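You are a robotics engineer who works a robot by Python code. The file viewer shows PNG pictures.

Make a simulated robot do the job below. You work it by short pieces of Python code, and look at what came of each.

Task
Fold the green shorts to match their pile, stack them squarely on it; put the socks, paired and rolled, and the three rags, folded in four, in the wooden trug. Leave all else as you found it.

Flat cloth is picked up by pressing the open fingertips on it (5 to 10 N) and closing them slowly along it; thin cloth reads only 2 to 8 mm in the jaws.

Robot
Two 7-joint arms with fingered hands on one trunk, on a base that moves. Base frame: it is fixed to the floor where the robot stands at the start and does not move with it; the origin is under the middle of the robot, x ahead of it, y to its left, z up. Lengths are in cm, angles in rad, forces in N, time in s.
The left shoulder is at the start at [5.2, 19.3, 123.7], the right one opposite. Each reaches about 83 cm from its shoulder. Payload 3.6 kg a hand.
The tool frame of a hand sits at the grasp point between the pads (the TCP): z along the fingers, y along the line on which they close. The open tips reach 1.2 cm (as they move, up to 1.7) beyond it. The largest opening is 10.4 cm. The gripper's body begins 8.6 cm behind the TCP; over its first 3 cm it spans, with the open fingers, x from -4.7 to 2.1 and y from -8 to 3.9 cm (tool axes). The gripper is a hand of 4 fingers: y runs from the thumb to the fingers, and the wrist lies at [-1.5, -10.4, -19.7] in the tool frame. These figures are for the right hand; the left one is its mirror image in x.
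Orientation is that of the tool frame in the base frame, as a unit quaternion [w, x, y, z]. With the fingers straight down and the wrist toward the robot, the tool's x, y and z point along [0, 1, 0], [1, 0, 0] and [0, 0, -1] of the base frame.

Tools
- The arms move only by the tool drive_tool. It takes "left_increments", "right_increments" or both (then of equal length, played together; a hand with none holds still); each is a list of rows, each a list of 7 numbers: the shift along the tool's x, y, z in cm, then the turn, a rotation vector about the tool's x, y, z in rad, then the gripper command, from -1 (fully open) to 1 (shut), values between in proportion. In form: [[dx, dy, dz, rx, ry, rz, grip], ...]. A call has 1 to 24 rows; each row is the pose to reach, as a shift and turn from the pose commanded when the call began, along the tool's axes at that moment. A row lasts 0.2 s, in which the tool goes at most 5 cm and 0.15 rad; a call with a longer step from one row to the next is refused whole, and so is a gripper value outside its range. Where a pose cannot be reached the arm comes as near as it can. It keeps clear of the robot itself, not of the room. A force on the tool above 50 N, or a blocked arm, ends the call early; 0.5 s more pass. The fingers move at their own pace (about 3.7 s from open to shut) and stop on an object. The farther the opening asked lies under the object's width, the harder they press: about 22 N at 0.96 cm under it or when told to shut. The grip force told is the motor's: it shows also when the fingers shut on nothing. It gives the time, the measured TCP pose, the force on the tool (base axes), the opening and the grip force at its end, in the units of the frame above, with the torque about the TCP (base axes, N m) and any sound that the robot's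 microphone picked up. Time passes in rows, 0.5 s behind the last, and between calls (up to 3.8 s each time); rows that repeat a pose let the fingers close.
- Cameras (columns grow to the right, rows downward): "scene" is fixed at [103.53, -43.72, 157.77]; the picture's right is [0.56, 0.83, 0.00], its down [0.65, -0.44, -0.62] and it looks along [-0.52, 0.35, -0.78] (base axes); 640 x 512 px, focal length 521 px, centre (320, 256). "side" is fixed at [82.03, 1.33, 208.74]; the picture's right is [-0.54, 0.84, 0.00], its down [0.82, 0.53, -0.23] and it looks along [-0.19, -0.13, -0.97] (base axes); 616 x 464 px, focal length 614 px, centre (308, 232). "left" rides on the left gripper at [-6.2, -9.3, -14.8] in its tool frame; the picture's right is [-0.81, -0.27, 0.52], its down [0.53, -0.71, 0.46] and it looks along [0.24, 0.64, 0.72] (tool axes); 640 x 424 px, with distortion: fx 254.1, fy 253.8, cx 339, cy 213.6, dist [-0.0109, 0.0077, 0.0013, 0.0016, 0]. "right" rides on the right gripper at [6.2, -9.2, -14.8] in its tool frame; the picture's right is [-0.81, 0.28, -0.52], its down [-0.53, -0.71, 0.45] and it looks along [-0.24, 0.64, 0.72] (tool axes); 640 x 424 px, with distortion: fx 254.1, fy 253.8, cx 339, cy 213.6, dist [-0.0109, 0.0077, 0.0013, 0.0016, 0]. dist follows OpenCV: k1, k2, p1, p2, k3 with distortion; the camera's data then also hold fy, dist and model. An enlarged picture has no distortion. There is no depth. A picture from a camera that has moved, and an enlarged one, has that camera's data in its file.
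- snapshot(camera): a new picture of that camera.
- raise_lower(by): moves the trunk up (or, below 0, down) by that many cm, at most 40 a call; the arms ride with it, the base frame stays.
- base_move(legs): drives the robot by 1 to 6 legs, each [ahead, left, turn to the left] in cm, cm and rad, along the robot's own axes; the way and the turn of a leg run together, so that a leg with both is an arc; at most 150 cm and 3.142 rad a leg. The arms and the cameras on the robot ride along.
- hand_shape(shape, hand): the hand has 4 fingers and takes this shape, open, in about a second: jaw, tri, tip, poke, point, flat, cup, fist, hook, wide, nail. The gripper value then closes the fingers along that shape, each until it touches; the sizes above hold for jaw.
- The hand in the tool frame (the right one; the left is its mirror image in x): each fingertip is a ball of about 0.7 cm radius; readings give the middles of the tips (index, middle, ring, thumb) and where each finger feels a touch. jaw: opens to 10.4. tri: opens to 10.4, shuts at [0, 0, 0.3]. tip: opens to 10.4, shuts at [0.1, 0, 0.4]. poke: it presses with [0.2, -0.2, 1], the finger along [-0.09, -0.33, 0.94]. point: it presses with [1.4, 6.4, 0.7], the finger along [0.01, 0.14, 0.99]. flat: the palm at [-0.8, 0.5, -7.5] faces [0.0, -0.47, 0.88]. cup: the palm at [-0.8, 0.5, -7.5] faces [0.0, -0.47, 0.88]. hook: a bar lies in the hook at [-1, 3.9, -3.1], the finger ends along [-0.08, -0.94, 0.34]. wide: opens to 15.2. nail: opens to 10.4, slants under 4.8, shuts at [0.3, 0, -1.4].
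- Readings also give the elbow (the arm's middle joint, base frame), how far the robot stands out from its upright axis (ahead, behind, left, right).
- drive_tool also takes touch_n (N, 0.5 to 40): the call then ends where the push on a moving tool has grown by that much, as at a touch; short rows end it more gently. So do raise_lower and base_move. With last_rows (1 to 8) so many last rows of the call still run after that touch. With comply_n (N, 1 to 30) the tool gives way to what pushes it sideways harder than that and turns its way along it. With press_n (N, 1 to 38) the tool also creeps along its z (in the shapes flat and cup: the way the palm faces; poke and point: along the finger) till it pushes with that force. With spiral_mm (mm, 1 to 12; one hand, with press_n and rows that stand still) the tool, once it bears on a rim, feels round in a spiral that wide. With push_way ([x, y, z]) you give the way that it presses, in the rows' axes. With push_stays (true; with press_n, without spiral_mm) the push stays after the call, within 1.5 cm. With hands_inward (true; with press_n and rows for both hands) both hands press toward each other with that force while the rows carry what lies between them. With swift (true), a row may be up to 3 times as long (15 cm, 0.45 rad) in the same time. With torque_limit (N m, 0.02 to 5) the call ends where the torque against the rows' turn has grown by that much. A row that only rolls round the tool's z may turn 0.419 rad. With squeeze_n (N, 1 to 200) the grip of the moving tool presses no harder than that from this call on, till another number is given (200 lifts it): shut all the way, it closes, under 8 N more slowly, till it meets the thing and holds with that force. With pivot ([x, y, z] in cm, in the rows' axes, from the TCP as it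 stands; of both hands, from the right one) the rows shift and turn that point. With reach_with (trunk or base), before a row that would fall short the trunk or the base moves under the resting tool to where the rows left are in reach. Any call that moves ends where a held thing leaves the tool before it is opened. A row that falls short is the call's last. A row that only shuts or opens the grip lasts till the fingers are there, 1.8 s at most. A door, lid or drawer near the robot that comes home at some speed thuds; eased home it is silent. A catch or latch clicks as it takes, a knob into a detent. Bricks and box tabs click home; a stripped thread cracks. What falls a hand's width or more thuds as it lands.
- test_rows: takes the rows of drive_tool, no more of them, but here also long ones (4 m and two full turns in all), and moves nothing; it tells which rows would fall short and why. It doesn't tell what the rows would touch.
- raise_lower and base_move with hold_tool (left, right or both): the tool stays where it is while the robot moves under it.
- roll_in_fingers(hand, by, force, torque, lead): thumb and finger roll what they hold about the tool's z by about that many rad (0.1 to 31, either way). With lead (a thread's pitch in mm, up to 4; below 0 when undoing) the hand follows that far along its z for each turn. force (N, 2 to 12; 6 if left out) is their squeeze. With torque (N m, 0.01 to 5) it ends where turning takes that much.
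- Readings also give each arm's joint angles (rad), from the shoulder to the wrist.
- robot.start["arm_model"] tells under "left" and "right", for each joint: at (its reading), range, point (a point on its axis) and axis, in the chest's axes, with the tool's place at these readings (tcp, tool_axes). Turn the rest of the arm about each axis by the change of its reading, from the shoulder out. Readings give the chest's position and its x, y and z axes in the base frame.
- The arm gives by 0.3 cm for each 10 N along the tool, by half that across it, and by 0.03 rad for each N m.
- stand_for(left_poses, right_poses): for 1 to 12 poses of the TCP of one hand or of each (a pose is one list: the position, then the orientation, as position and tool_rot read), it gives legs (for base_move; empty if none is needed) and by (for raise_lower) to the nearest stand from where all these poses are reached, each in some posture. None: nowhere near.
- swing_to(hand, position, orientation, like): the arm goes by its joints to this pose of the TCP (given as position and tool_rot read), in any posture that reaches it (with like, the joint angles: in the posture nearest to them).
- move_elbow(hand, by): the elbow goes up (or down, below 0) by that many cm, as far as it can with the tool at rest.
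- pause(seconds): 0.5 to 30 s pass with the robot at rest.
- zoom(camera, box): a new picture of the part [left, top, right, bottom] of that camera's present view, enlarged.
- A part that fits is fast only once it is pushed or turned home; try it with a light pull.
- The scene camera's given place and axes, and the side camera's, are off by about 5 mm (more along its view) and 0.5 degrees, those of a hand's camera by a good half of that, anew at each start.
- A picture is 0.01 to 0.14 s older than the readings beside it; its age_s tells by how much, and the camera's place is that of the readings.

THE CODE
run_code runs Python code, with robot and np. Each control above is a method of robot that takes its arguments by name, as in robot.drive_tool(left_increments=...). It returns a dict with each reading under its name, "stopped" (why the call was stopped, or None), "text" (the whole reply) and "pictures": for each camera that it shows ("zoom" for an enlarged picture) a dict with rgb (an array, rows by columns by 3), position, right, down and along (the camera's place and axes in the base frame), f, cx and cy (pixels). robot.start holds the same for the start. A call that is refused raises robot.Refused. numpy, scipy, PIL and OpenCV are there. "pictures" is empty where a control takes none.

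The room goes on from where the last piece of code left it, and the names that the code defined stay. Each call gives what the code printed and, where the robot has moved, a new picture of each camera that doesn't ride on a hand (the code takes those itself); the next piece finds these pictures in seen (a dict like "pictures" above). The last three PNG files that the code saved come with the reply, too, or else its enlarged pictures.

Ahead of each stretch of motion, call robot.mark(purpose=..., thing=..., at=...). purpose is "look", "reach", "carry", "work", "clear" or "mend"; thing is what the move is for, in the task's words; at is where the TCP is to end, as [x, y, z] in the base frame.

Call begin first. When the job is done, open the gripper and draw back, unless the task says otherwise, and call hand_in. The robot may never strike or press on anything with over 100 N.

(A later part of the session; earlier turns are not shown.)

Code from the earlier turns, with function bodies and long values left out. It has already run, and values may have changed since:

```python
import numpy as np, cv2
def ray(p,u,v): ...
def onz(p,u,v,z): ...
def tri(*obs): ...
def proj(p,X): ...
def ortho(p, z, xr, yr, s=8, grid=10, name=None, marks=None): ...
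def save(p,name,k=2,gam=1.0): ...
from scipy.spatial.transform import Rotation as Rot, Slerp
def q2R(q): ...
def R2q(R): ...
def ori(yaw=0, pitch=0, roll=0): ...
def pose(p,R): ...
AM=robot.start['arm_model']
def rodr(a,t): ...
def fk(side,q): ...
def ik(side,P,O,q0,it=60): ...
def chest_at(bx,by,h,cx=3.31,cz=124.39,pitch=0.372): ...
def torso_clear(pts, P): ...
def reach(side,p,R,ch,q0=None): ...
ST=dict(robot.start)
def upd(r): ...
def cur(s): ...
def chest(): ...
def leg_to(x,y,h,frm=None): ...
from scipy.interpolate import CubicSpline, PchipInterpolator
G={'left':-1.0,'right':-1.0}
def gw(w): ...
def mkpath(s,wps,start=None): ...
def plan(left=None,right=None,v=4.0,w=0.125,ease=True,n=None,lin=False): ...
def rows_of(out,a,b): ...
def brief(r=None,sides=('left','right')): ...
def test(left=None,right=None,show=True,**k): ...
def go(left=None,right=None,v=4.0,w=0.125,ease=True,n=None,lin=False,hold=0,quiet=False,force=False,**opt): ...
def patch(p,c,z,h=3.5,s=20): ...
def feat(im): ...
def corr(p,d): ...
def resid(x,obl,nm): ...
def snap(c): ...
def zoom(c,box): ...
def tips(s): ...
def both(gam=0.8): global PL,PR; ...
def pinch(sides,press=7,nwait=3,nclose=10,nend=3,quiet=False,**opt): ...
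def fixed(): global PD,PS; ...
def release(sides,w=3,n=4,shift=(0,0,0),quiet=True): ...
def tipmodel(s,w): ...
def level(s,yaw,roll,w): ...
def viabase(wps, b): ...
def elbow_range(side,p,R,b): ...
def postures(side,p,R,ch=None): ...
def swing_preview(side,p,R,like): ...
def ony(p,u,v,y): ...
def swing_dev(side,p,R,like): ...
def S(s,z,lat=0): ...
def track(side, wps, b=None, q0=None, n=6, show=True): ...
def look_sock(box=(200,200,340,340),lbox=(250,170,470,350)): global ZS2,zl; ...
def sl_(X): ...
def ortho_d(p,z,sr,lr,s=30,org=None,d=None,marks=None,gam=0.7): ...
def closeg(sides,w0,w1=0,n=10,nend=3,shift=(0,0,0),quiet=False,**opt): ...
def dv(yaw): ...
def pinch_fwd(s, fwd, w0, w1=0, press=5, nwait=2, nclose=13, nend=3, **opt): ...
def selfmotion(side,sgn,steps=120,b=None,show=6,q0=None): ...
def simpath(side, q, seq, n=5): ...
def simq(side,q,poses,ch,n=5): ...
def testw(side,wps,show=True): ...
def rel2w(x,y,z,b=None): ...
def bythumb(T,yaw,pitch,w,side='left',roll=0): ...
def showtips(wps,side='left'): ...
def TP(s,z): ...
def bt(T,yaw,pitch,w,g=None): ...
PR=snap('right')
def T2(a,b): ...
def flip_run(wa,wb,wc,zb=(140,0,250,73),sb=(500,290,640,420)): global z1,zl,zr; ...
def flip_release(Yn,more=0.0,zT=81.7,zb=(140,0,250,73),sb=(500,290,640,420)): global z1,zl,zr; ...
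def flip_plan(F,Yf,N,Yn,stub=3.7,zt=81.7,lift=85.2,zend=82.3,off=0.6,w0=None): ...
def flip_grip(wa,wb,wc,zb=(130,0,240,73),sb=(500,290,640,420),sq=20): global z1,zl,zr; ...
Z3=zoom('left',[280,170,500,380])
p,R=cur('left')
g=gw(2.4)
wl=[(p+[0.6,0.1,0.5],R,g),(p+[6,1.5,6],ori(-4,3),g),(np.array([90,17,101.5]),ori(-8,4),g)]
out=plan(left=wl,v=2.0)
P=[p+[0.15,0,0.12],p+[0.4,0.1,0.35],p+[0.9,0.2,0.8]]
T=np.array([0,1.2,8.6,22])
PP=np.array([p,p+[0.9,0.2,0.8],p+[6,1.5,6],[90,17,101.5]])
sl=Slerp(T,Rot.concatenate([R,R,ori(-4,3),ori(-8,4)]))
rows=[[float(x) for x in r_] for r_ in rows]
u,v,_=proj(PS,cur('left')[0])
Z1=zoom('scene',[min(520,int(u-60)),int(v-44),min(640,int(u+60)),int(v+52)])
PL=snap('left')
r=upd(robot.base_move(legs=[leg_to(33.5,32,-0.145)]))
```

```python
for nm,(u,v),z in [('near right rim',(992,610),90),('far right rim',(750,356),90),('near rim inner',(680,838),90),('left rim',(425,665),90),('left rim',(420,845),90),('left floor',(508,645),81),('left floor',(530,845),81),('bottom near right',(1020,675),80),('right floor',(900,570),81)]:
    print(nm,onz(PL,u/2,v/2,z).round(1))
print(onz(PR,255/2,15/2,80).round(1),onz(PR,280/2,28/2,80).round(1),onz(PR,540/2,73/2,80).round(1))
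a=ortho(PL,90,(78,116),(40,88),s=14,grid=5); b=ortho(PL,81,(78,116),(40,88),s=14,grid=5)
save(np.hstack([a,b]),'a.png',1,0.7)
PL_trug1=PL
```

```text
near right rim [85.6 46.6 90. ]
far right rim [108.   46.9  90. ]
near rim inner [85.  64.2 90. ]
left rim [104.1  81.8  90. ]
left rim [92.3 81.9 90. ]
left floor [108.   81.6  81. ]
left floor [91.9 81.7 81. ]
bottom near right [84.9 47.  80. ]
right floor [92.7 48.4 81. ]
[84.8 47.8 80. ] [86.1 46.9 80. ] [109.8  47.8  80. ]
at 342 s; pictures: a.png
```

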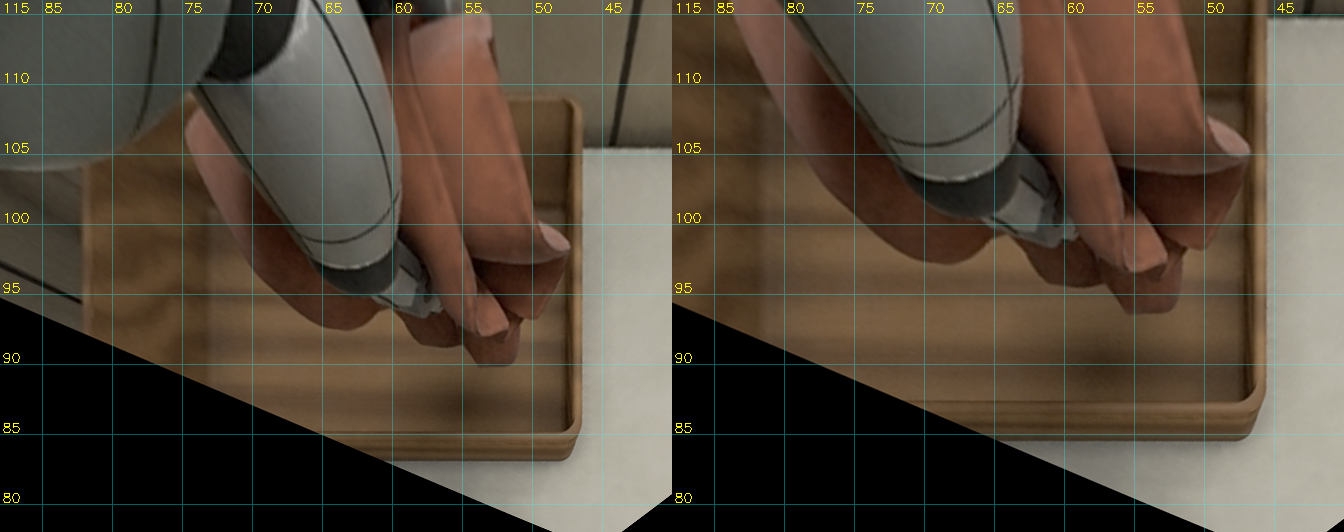

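```python
g=G['left']
wl=[((92.5,54.3,95),ori(-6,3),g),((93.8,54.4,89.2),ori(-4,2),g),((97,54.4,85.2),ori(-2,2),g),((100.2,54.4,82.7),ori(-2,1),g)]
track('left',wl); 
robot.mark(purpose='carry',thing='socks',at=[100.2,54.4,82.7])
r=go(left=wl,v=1.9); print(tips('left'), r.get('left_touch'))
PL=snap('left');save(PL,'c.png',1.8,0.7)
Z3=zoom('left',[280,170,500,380]);save(Z3,'b.png',1.4,0.6)
```

```text
[92. 54. 95.] err 0.0 [ 1.77  1.16 -1.67  1.79  0.87 -0.86  0.97] elb [ 60.  75. 121.] marg 0.72
[94. 54. 89.] err 0.0 [ 1.67  1.07 -1.7   1.65  0.79 -0.77  1.05] elb [ 61.  73. 119.] marg 0.86
[97. 54. 85.] err 0.0 [ 1.61  0.94 -1.71  1.42  0.78 -0.68  1.06] elb [ 64.  70. 117.] marg 0.86
[100.  54.  83.] err 0.0 [ 1.59  0.8  -1.73  1.15  0.93 -0.58  0.9 ] elb [ 66.  67. 115.] marg 0.84
>> left joints allow a turn about the tool's z of: [0.175, -1.396]
>> stops so far: 1
left [100.19  54.43  82.74] z [ 0.02 -0.   -1.  ] y [ 1.   -0.03  0.02] F [0.0, 0.6, 1.3] w 1.94 ff 0.0 elb [65.8, 67.0, 115.1]
t 345.2 base [33.24, 31.88, -0.149] chest [36.24, 31.35, 124.57] pitch 0.368 [-46.6, 7.1]
[[101.91  53.78  82.42]
 [101.98  55.51  82.38]
 [101.56  57.21  82.86]
 [ 98.44  54.47  82.42]] None
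at 345 s; pictures: scene, side, c.png, b.png
```

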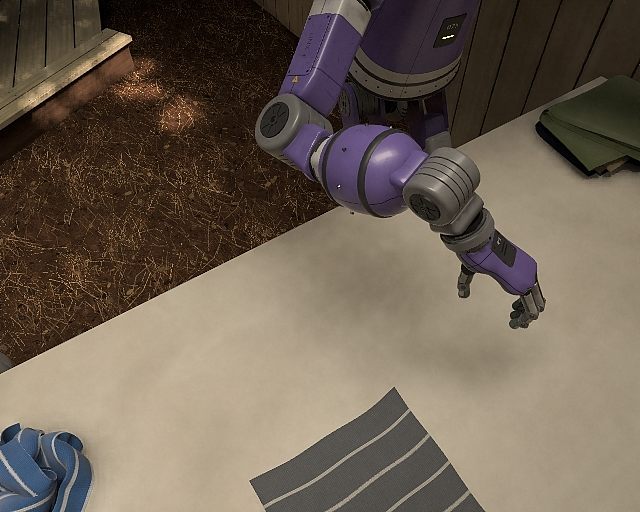

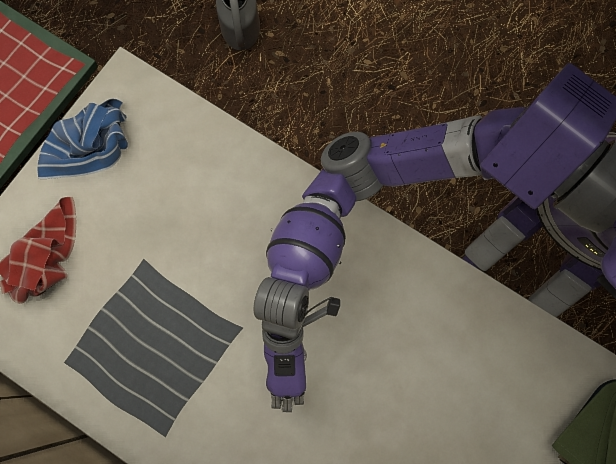

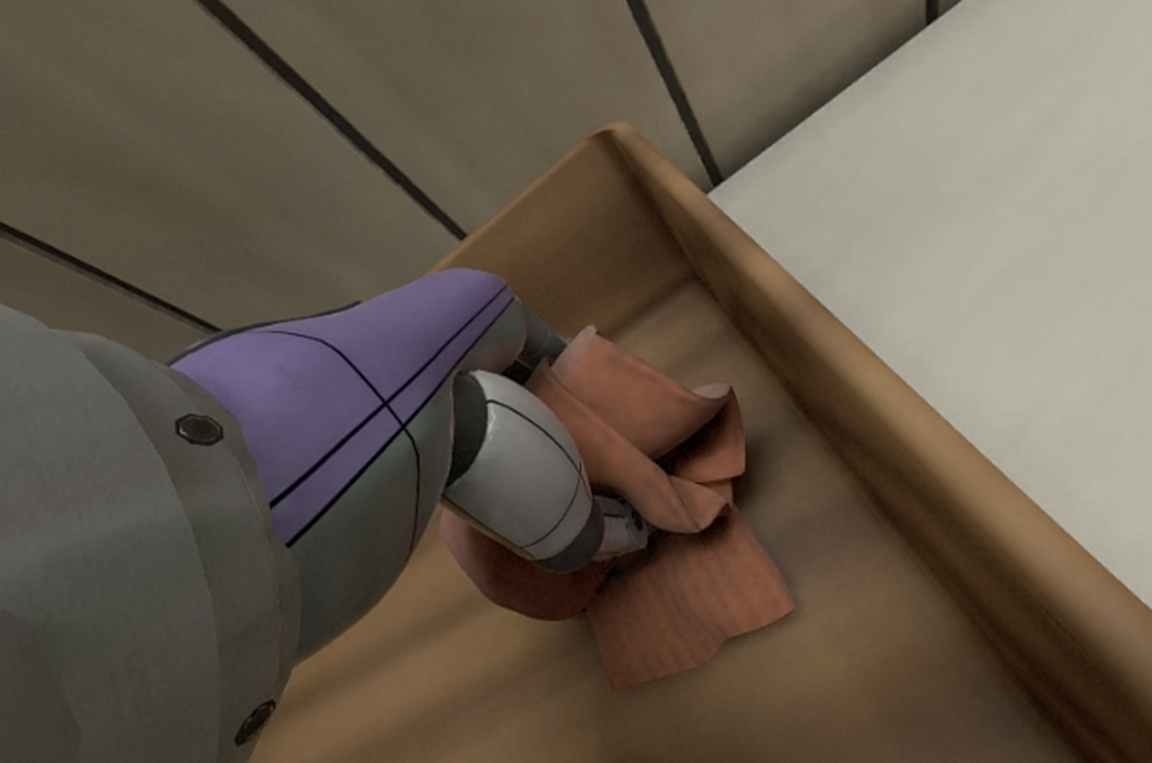

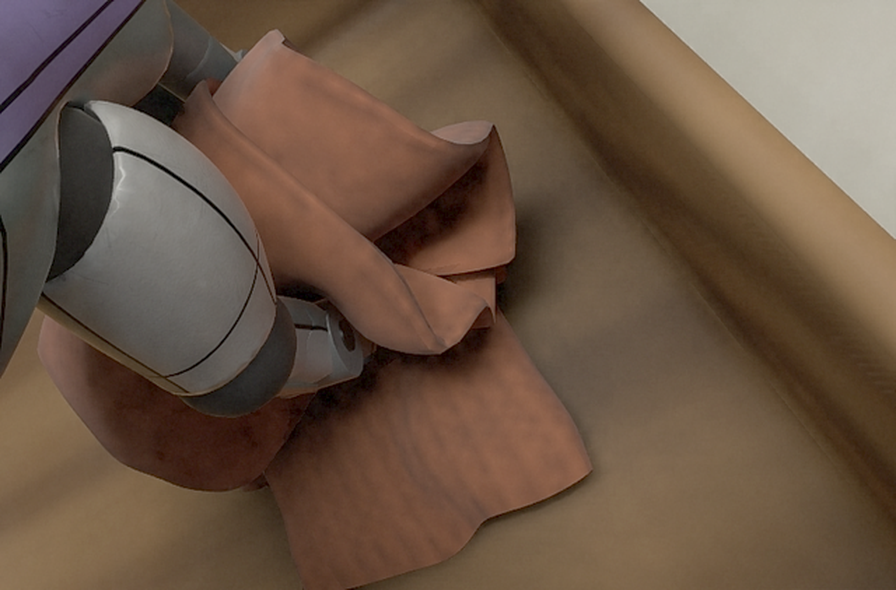

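```python
for u,v in [(592,468),(305,590),(480,525),(495,312),(268,470)]: print(onz(Z3,u/1.4,v/1.4,81.3).round(1))
for u,v in [(700,282),(835,455),(1080,755)]: print(onz(PL,u/1.8,v/1.8,81).round(1))
print(tri((PL,612/1.8,128/1.8),(PL_trug1,748/2,356/2)))
```

```text
[93.8 50.9 81.3]
[94.2 57.8 81.3]
[93.8 53.5 81.3]
[97.4 51.1 81.3]
[96.9 58.  81.3]
[108.5  47.1  81. ]
[97.3 47.2 81. ]
[88.9 47.1 81. ]
(array([108.11,  46.96,  90.05]), [0.01, 0.01])
at 345 s; pictures: none, as the robot has not moved
```

```python
p,R=cur('left')
robot.mark(purpose='clear',thing='socks',at=[96,54.4,95])
r=closeg(('left',),2.4,10.2,n=14,nend=1,shift=(-1.9,0,0.25),squeeze_n=200,quiet=True)
Z3=zoom('left',[280,170,500,380]);save(Z3,'b.png',1.4,0.6)
p,R=cur('left'); g=G['left']
r=go(left=[(p+[0,0,3],R,g),(p+[-2.5,0,12],ori(-6,5),g)],v=2.5)
PL=snap('left');save(PL,'c.png',1.8,0.7)
u,v,_=proj(PL,np.array([98.5,54.4,83]))
Z4=zoom('left',[u-70,v-55,u+70,v+55]);save(Z4,'a.png',1.4,0.6)
```

```text
>> left joints allow a turn about the tool's z of: [0.349, -2.443]
>> stops so far: 1
left [95.85 54.43 95.02] z [ 0.09 -0.01 -1.  ] y [ 0.99 -0.11  0.09] F [0.3, 0.6, 0.3] w 9.88 ff 0.1 elb [61.2, 73.8, 120.5]
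t 350.1 base [33.25, 31.88, -0.149] chest [36.25, 31.35, 124.59] pitch 0.368 [-46.6, 7.1]
at 350 s; pictures: scene, side, b.png, c.png, a.png
```

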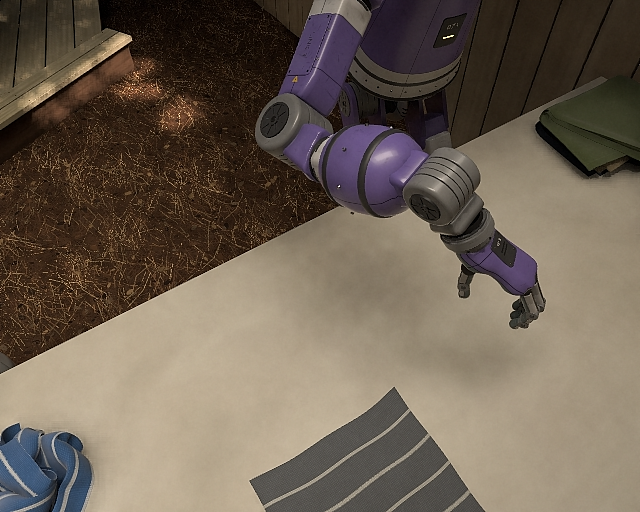

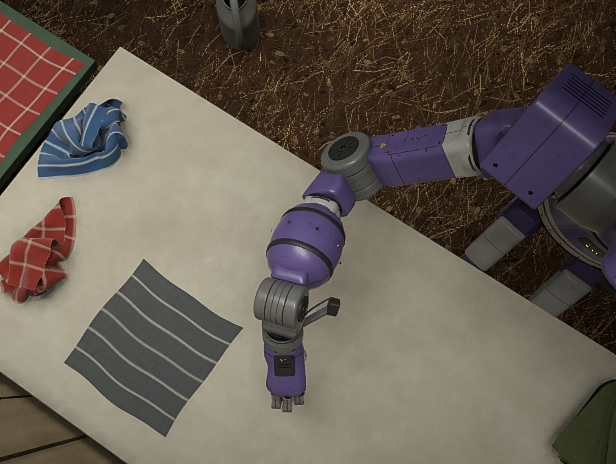

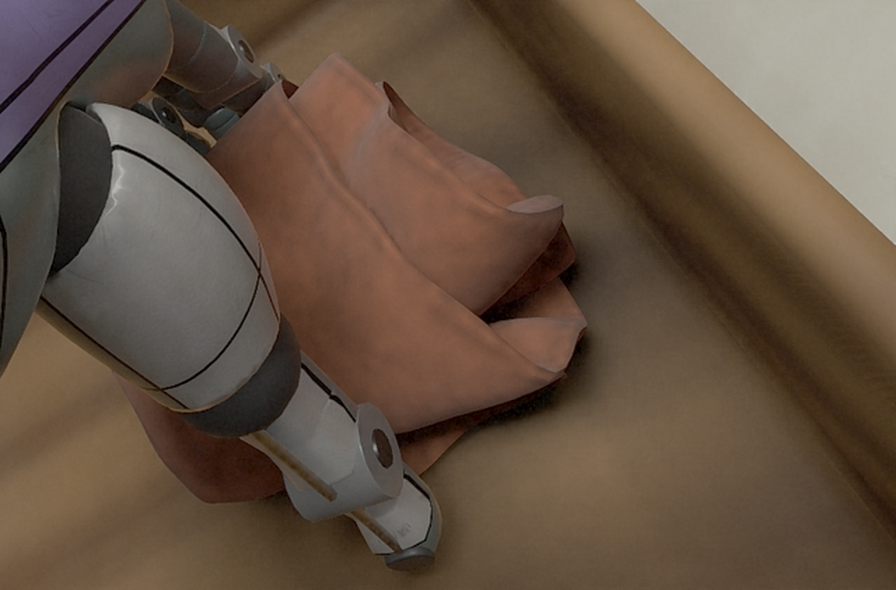

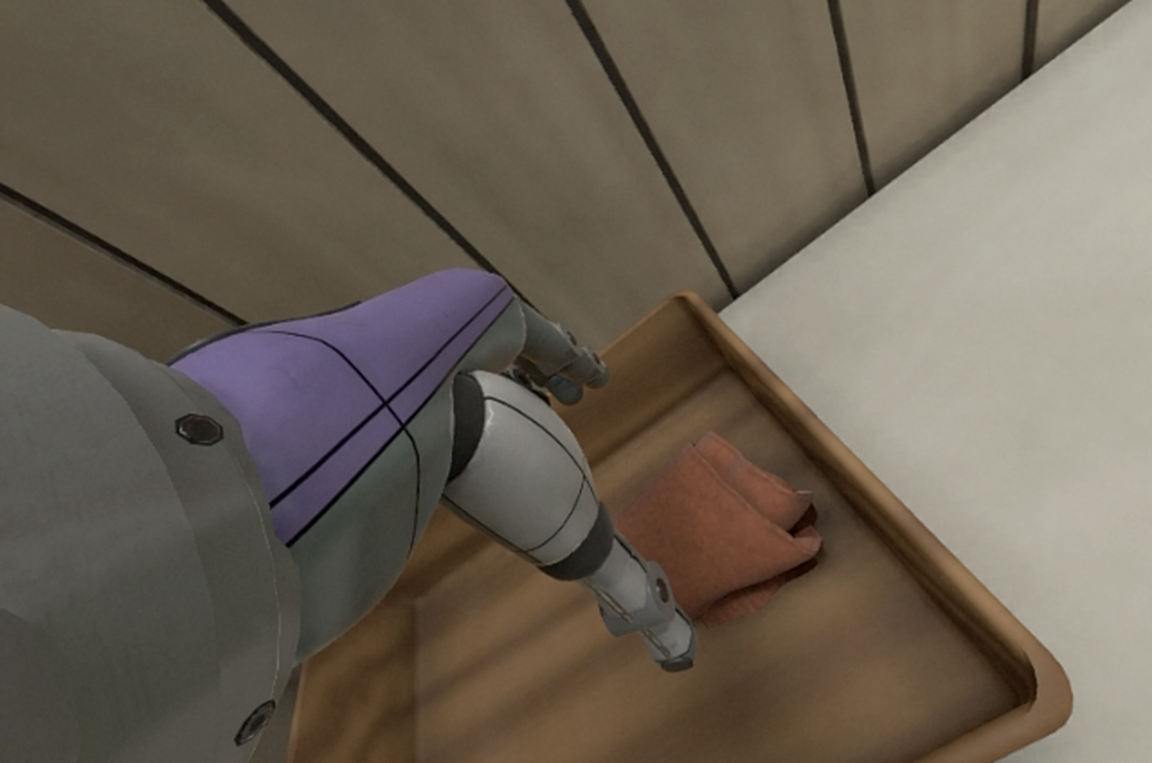

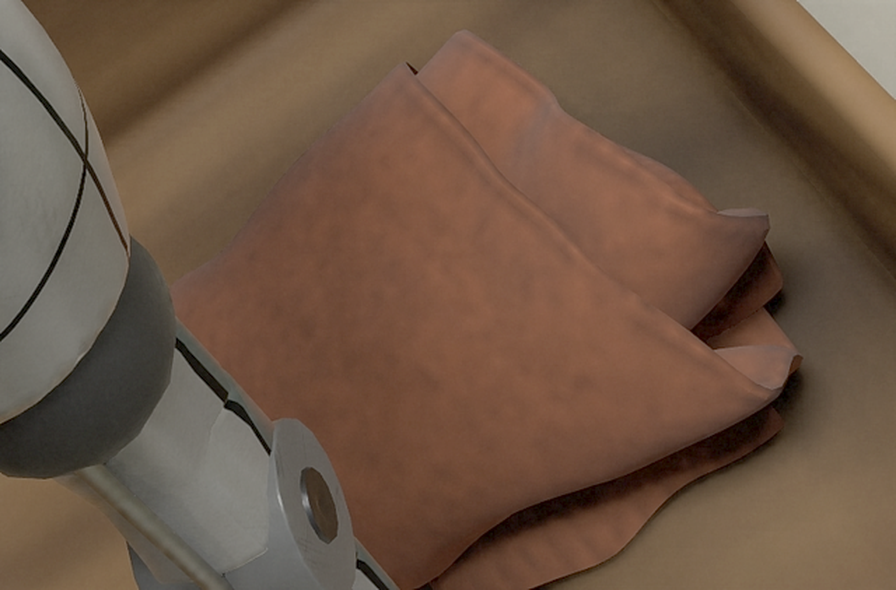

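```python
fixed()
ZG=zoom('side',[55,250,255,445]); ZR=zoom('side',[0,190,120,310]); ZB=zoom('side',[25,85,145,190])
save(ZR,'a.png',1.7,0.7); save(ZB,'b.png',1.7,0.7)
ortho(ZG,80.1,(75,113),(-47,-9),s=22,grid=5,name='c.png')
print(ZG['rgb'].shape,ZR['rgb'].shape,ZB['rgb'].shape)
```

```text
(464, 616, 3) (464, 616, 3) (464, 616, 3)
at 350 s; pictures: a.png, b.png, c.png
```

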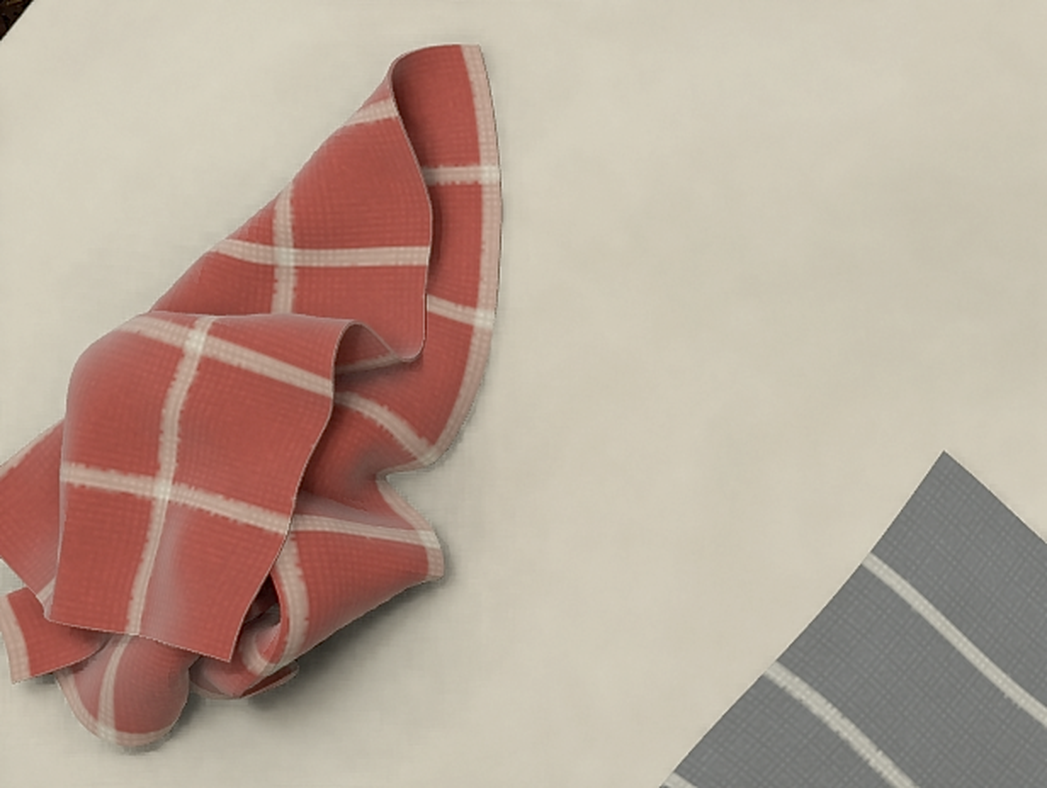

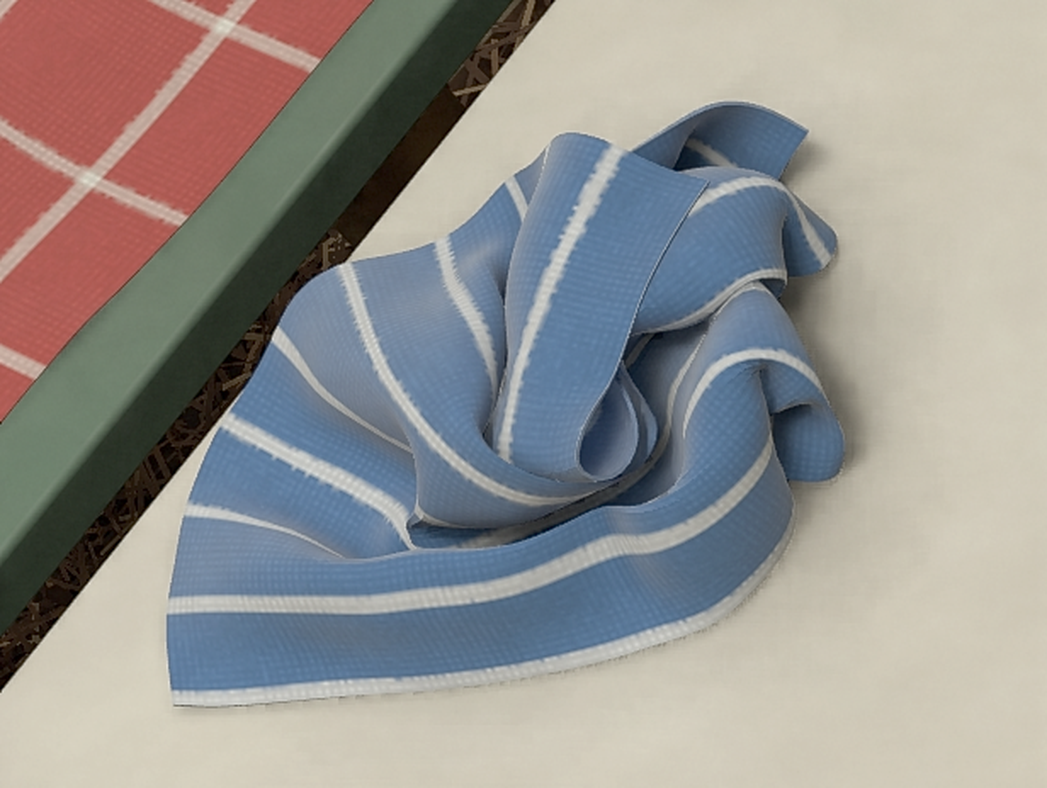

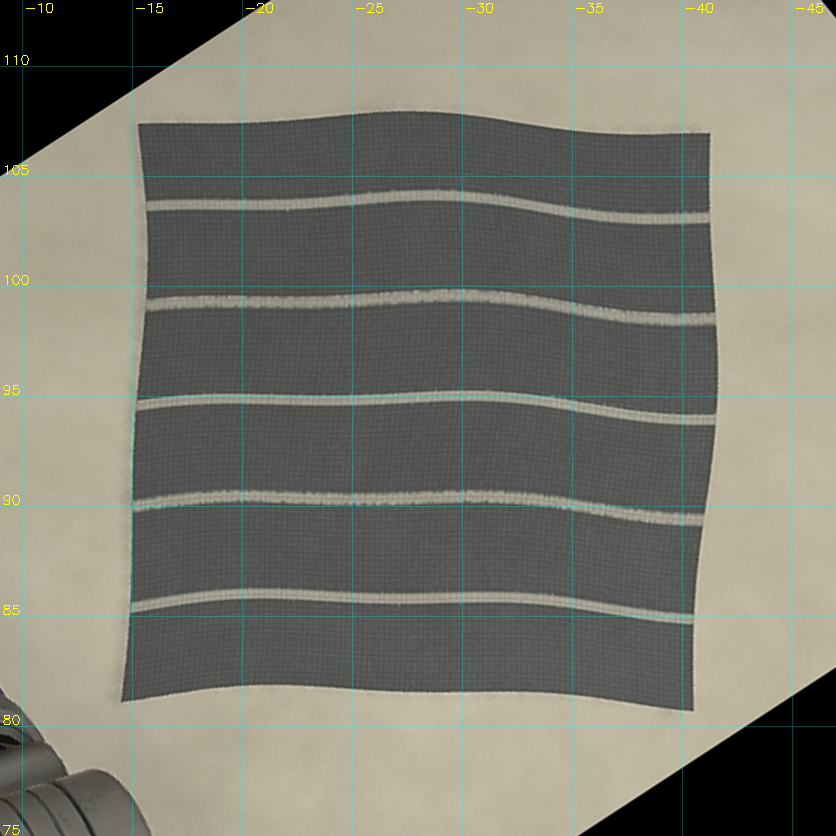

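```python
print(AM['left']['range'],AM['right']['range'])
def trk(side,wps,b,q0=None,n=6):
    cp,C=chest_at(*b); q=np.array(ST[side+'_joint angles'] if q0 is None else q0); lo,hi=np.array(AM[side]['range']).T
    p0,O0,_,_=fk(side,q); p0=C@p0+cp; R0_=Rot.from_matrix(C@O0); out=[]
    for w in wps:
        sl=Slerp([0,1],Rot.concatenate([R0_,w[1]])); me=0; mm=9
        for t in np.linspace(0,1,n+1)[1:]:
            q,e,pts=ik(side,C.T@(p0+(np.array(w[0])-p0)*t-cp),C.T@sl(t).as_matrix(),q); me=max(me,e); mm=min(mm,np.minimum(q-lo,hi-q).min())
        p0,R0_=np.array(w[0],float),w[1]; out.append((round(me,1),round(mm,2)))
    return out,q
for b in [(33,-15,0),(33,-20,0),(32,-24,0),(33,-14,-0.15)]:
    L=[((94.5,-18.3,88),ori(0,0)),((94.5,-18.3,81.2),ori(0,0)),((92,-18.3,95),ori(0,5)),((86,-18.3,91),ori(0,12)),((75,-18.3,82.3),ori(0,30)),((70,-18.3,88),ori(0,25)),((76,-23,90),ori(-45,10)),((79.5,-28,81.3),ori(-90,0)),((80,-26,96),ori(-80,0)),((90,-5,104),ori(-10,0))]
    Rr=[((94,-38.2,88),ori(0,0)),((94,-38.2,81.2),ori(0,0)),((92,-38.2,95),ori(0,5)),((86,-38.2,91),ori(0,12)),((75,-38.2,82.3),ori(0,30)),((70,-40,88),ori(0,25)),((76,-50,98),ori(10,15))]
    print(b); print(' L',trk('left',L,b)[0]); print(' R',trk('right',Rr,b)[0])
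```

```text
[[-1.15192, 2.96706], [-0.40143, 2.56563], [-2.56563, 2.56563], [0.03491, 2.51327], [-2.86234, 2.86234], [-2.00713, 2.00713], [-3.00197, 3.00197]] [[-1.15192, 2.96706], [-0.40143, 2.56563], [-2.56563, 2.56563], [0.03491, 2.51327], [-2.86234, 2.86234], [-2.00713, 2.00713], [-3.00197, 3.00197]]
(33, -15, 0)
 L [(np.float64(0.0), np.float64(0.56)), (np.float64(0.0), np.float64(0.49)), (np.float64(0.0), np.float64(0.53)), (np.float64(0.0), np.float64(0.6)), (np.float64(0.0), np.float64(0.26)), (np.float64(0.0), np.float64(0.06)), (np.float64(0.0), np.float64(0.22)), (np.float64(0.0), np.float64(0.04)), (np.float64(0.0), np.float64(0.04)), (np.float64(8.5), np.float64(0.04))]
 R [(np.float64(0.0), np.float64(0.72)), (np.float64(0.0), np.float64(0.81)), (np.float64(0.0), np.float64(0.65)), (np.float64(0.0), np.float64(0.51)), (np.float64(0.0), np.float64(0.38)), (np.float64(0.0), np.float64(0.11)), (np.float64(0.0), np.float64(0.1))]
(33, -20, 0)
 L [(np.float64(0.0), np.float64(0.71)), (np.float64(0.0), np.float64(0.64)), (np.float64(0.0), np.float64(0.68)), (np.float64(0.0), np.float64(0.64)), (np.float64(0.0), np.float64(0.32)), (np.float64(0.0), np.float64(0.12)), (np.float64(0.0), np.float64(0.23)), (np.float64(0.0), np.float64(0.04)), (np.float64(0.0), np.float64(0.04)), (np.float64(7.8), np.float64(0.04))]
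 R [(np.float64(0.0), np.float64(0.71)), (np.float64(0.0), np.float64(0.76)), (np.float64(0.0), np.float64(0.59)), (np.float64(0.0), np.float64(0.49)), (np.float64(0.0), np.float64(0.36)), (np.float64(0.0), np.float64(0.08)), (np.float64(0.0), np.float64(0.05))]
(32, -24, 0)
 L [(np.float64(0.0), np.float64(0.79)), (np.float64(0.0), np.float64(0.72)), (np.float64(0.0), np.float64(0.77)), (np.float64(0.0), np.float64(0.61)), (np.float64(0.0), np.float64(0.43)), (np.float64(0.0), np.float64(0.19)), (np.float64(0.0), np.float64(0.18)), (np.float64(0.0), np.float64(0.04)), (np.float64(0.0), np.float64(0.04)), (np.float64(6.7), np.float64(0.04))]
 R [(np.float64(0.0), np.float64(0.71)), (np.float64(0.0), np.float64(0.7)), (np.float64(0.0), np.float64(0.57)), (np.float64(0.0), np.float64(0.54)), (np.float64(0.0), np.float64(0.4)), (np.float64(0.0), np.float64(0.1)), (np.float64(0.0), np.float64(0.04))]
(33, -14, -0.15)
 L [(np.float64(0.0), np.float64(0.76)), (np.float64(0.0), np.float64(0.69)), (np.float64(0.0), np.float64(0.66)), (np.float64(0.0), np.float64(0.53)), (np.float64(0.0), np.float64(0.17)), (np.float64(0.0), np.float64(0.04)), (np.float64(0.0), np.float64(0.18)), (np.float64(0.0), np.float64(0.34)), (np.float64(0.0), np.float64(0.42)), (np.float64(0.0), np.float64(0.11))]
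 R [(np.float64(0.0), np.float64(0.71)), (np.float64(0.0), np.float64(0.7)), (np.float64(0.0), np.float64(0.68)), (np.float64(0.0), np.float64(0.63)), (np.float64(0.0), np.float64(0.46)), (np.float64(0.0), np.float64(0.18)), (np.float64(0.0), np.float64(0.18))]
at 350 s; pictures: none, as the robot has not moved
```

```python
robot.mark(purpose='reach',thing='grey rag',at=[94.5,-18.3,81.2])
r=upd(robot.base_move(legs=[leg_to(33,-14,-0.15)])); brief(r)
RL,hL=level('left',0,0,4); RR,hR=level('right',0,0,4); print(hL,hR,RL.apply([0,0,1]))
g=gw(4)
L=[((94.5,-12,90.5),ori(-3,2),g),((94.55,-18.3,84.5),RL,g),((94.55,-18.3,80+hL+0.2),RL,g)]
Rr=[((91,-40.5,90.5),ori(10,0),g),((94.05,-38.2,84.5),RR,g),((94.05,-38.2,80+hR+0.2),RR,g)]
print(test(L,Rr))
both(0.8)
```

```text
>> stops so far: 1
left [95.79  8.62 94.97] z [ 0.08 -0.01 -1.  ] y [ 0.99 -0.11  0.09] F [0.4, 0.1, 0.2] w 9.88 ff 0.0 elb [61.2, 28.1, 120.5]
right [ 82.71 -46.34  95.31] z [ 0. -0. -1.] y [0.83 0.55 0.  ] F [0.4, -0.2, -0.1] w 5.89 ff 0.0 elb [47.3, -56.5, 106.4]
t 355.1 base [32.81, -13.51, -0.149] chest [36.08, -14.23, 124.59] pitch 0.368 [-46.6, 7.0]
1.0223636691440907 1.0223636691440907 [ 0.02966624  0.         -0.99955986]
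N 10 | every row is in reach
True
at 355 s; pictures: scene, side, a.png, b.png
```

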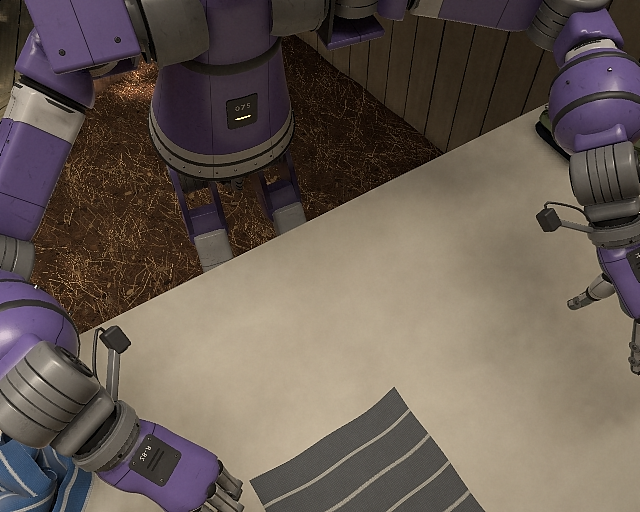

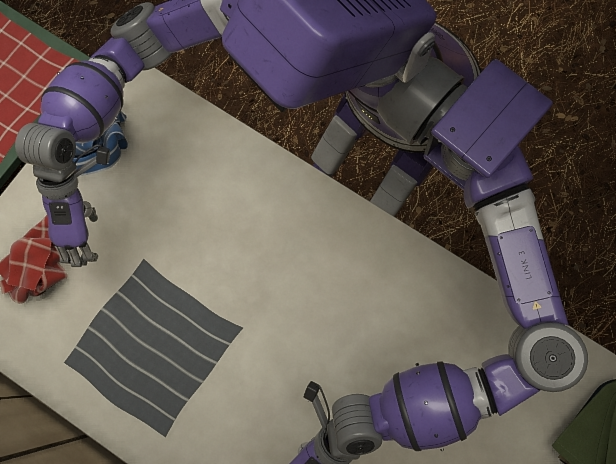

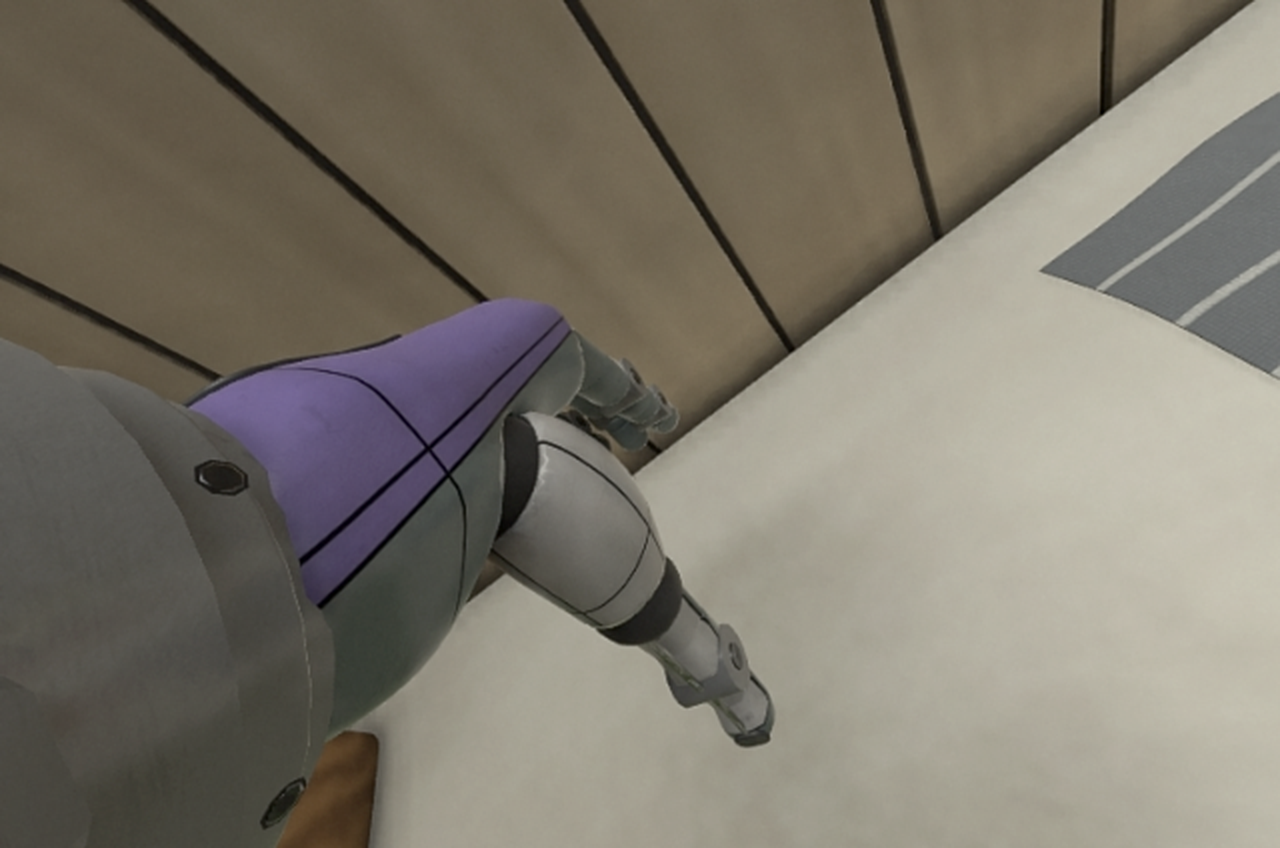

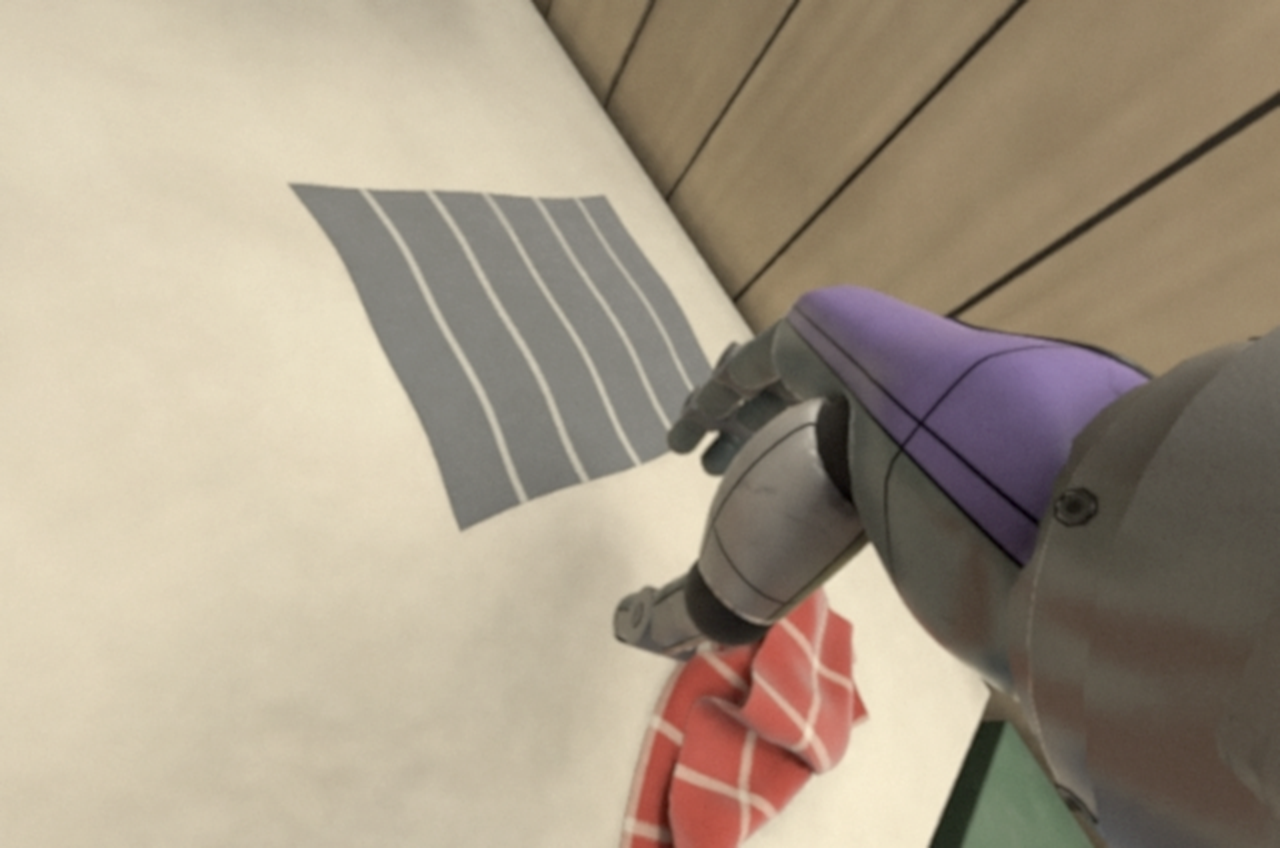

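```python
PR_red1=PR
for u,v in [(289,183),(461,530),(606,196)]: print('R',onz(PR,u/2,v/2,80.1).round(2))
print('L',onz(PL,1040/2,271/2,80.1).round(2))
g=gw(4)
L=[((94.5,-12,90.5),ori(-3,2),g),((94.5,-18.2,84.5),RL,g),((94.5,-18.3,80+hL+0.25),RL,g)]
Rr=[((91,-40.5,90.5),ori(10,0),g),((93.95,-38.2,84.5),RR,g),((93.95,-38.2,80+hR+0.25),RR,g)]
r=go(left=L,right=Rr,v=3.0,squeeze_n=200)
print(tips('left'),tips('right'))
both(0.8)
```

```text
R [ 81.16 -14.64  80.1 ]
R [ 80.67 -40.64  80.1 ]
R [107.62 -15.63  80.1 ]
L [107.26 -15.43  80.1 ]
>> left joints allow a turn about the tool's z of: [0.698, -0.873]
>> right joints allow a turn about the tool's z of: [1.396, -0.873]
>> stops so far: 1
left [ 94.54 -18.3   81.37] z [ 0.03 -0.   -1.  ] y [ 1.   -0.01  0.03] F [0.3, 0.0, 0.4] w 4.0 ff 0.0 elb [69.5, 6.2, 111.3]
right [ 93.92 -38.22  81.33] z [ 0.03 -0.   -1.  ] y [ 1.   -0.    0.03] F [0.5, 0.3, 2.0] w 4.12 ff 0.0 elb [54.3, -44.4, 101.7]
t 358.8 base [32.82, -13.52, -0.149] chest [36.07, -14.2, 124.59] pitch 0.368 [-46.6, 7.0]
[[ 97.29 -18.91  81.04]
 [ 97.23 -17.21  81.04]
 [ 97.33 -15.61  81.34]
 [ 91.74 -18.21  80.99]] [[ 96.6  -37.62  81.01]
 [ 96.61 -39.36  81.01]
 [ 96.72 -41.03  81.31]
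 [ 91.16 -38.25  81.  ]]
at 359 s; pictures: scene, side, a.png, b.png
```

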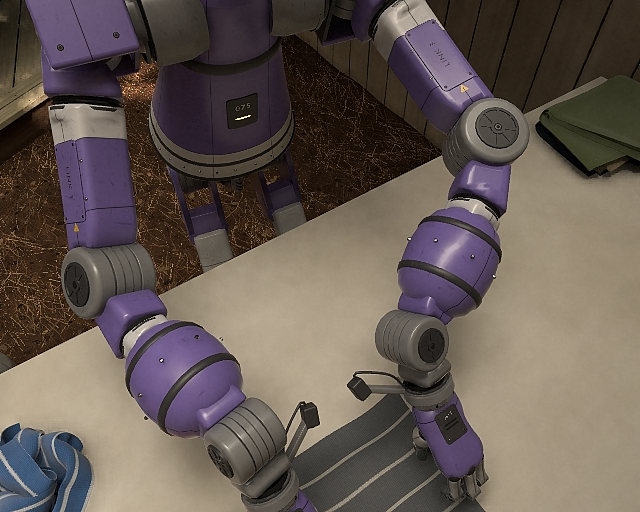

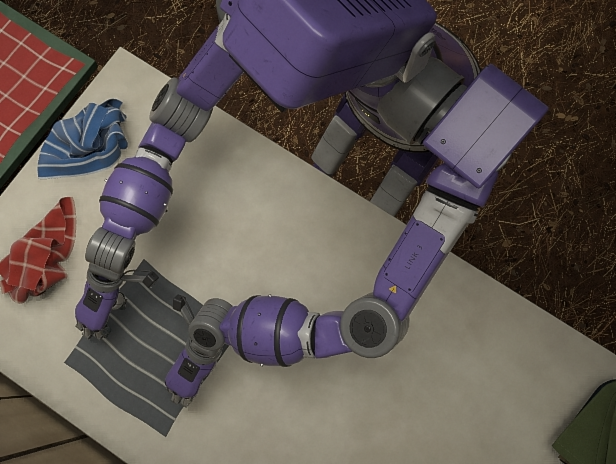

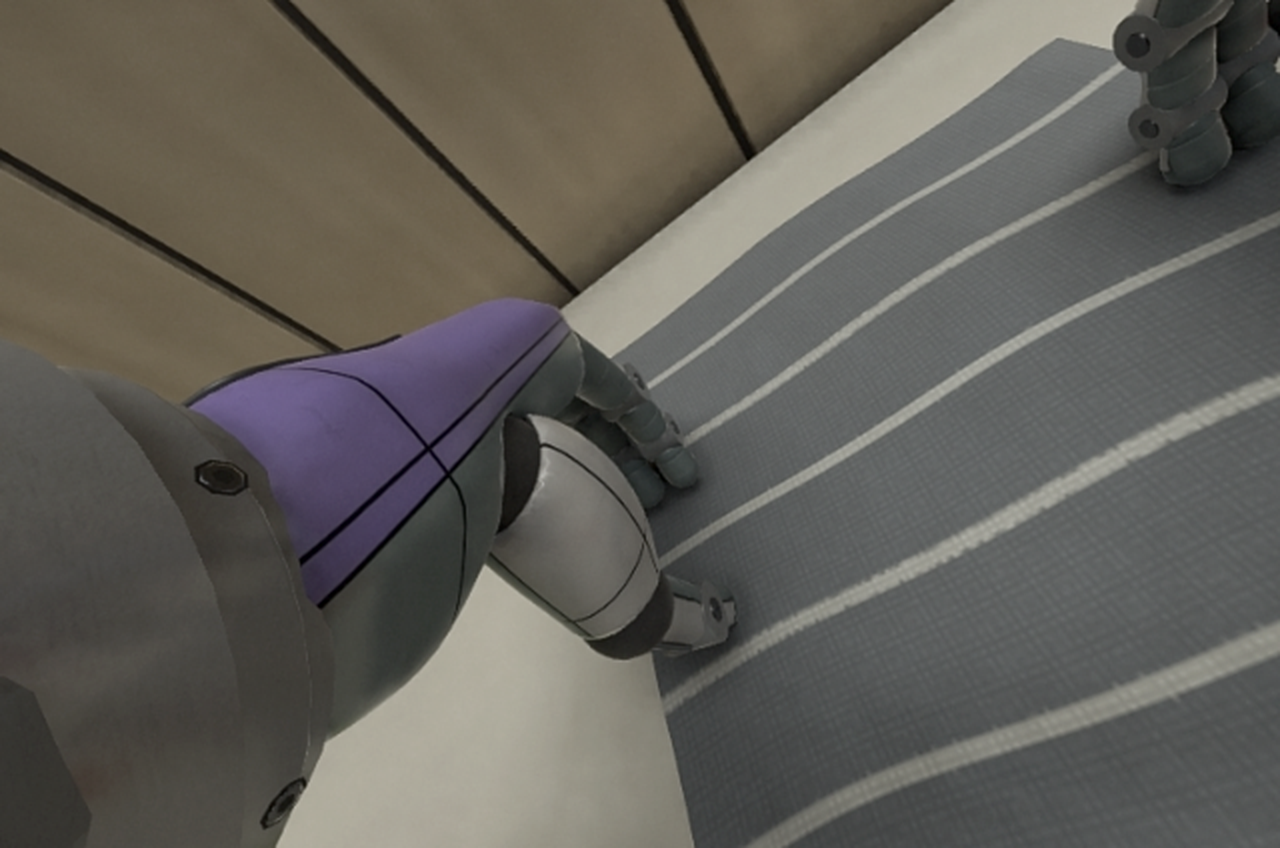

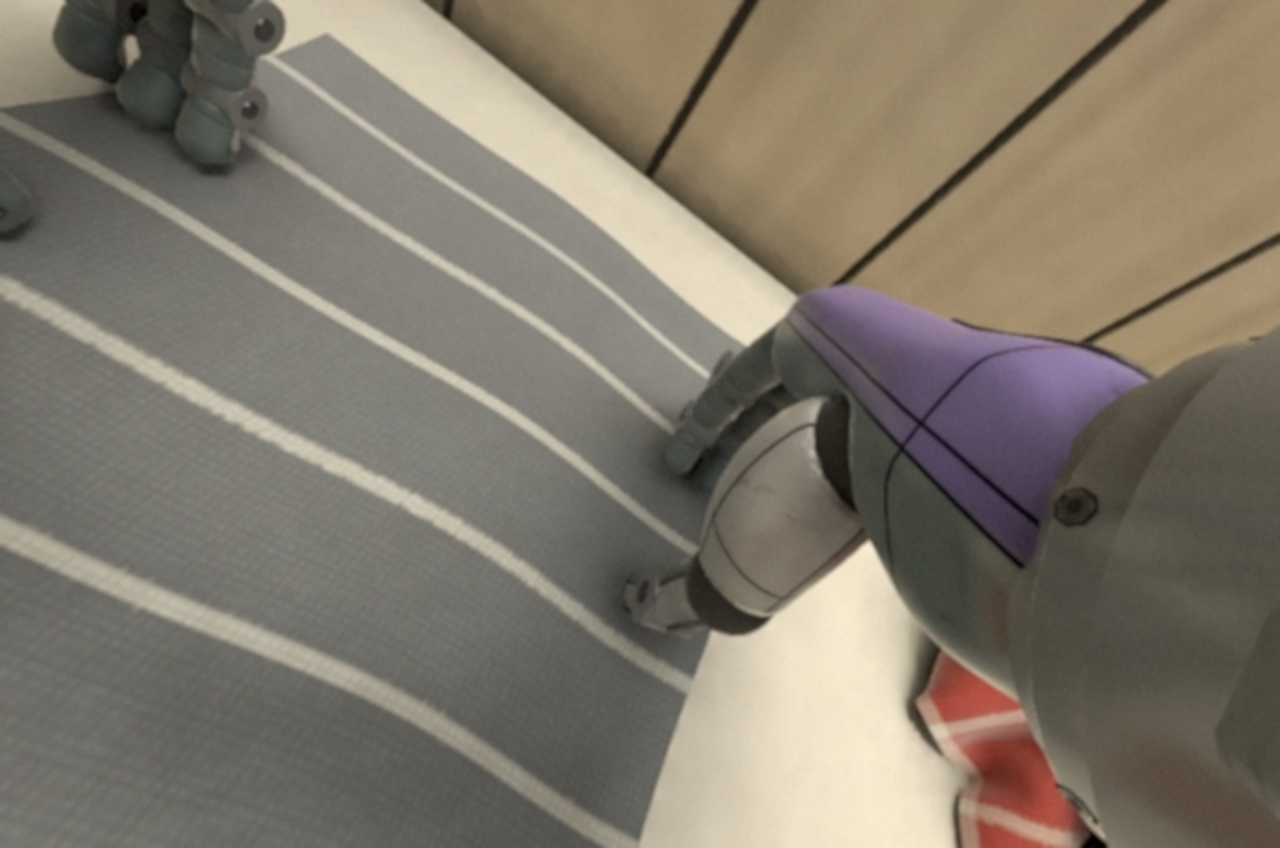

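```python
robot.mark(purpose='work',thing='grey rag',at=cur('left')[0].tolist())
r=pinch(('left','right'),press=7,nwait=3,nclose=8,nend=3)
print(tips('left'),tips('right'))
both(0.8)
```

```text
>> left_mean force: [0.3, 0.63, 6.36]
>> right_mean force: [0.18, -0.08, 6.39]
>> left joints allow a turn about the tool's z of: [0.698, -0.873]
>> right joints allow a turn about the tool's z of: [1.396, -0.873]
>> stops so far: 1
left [ 94.67 -18.33  81.08] z [ 0.04 -0.   -1.  ] y [ 1.   -0.    0.04] F [1.0, 1.6, 8.2] w 0.59 ff 22.0 elb [69.4, 6.0, 111.1]
right [ 94.02 -38.27  81.13] z [ 0.04 -0.   -1.  ] y [ 1.   -0.    0.04] F [0.5, -1.8, 8.2] w 0.59 ff 21.8 elb [54.3, -44.3, 101.7]
t 363.7 base [32.82, -13.52, -0.149] chest [35.95, -14.18, 124.6] pitch 0.366 [-46.6, 7.0]
[[ 95.59 -19.01  80.84]
 [ 95.35 -17.37  80.88]
 [ 95.29 -15.56  81.1 ]
 [ 94.41 -18.42  81.02]] [[ 94.92 -37.72  80.93]
 [ 95.   -39.37  80.86]
 [ 94.62 -41.05  81.04]
 [ 93.66 -38.13  80.97]]
at 364 s; pictures: scene, side, a.png, b.png
```

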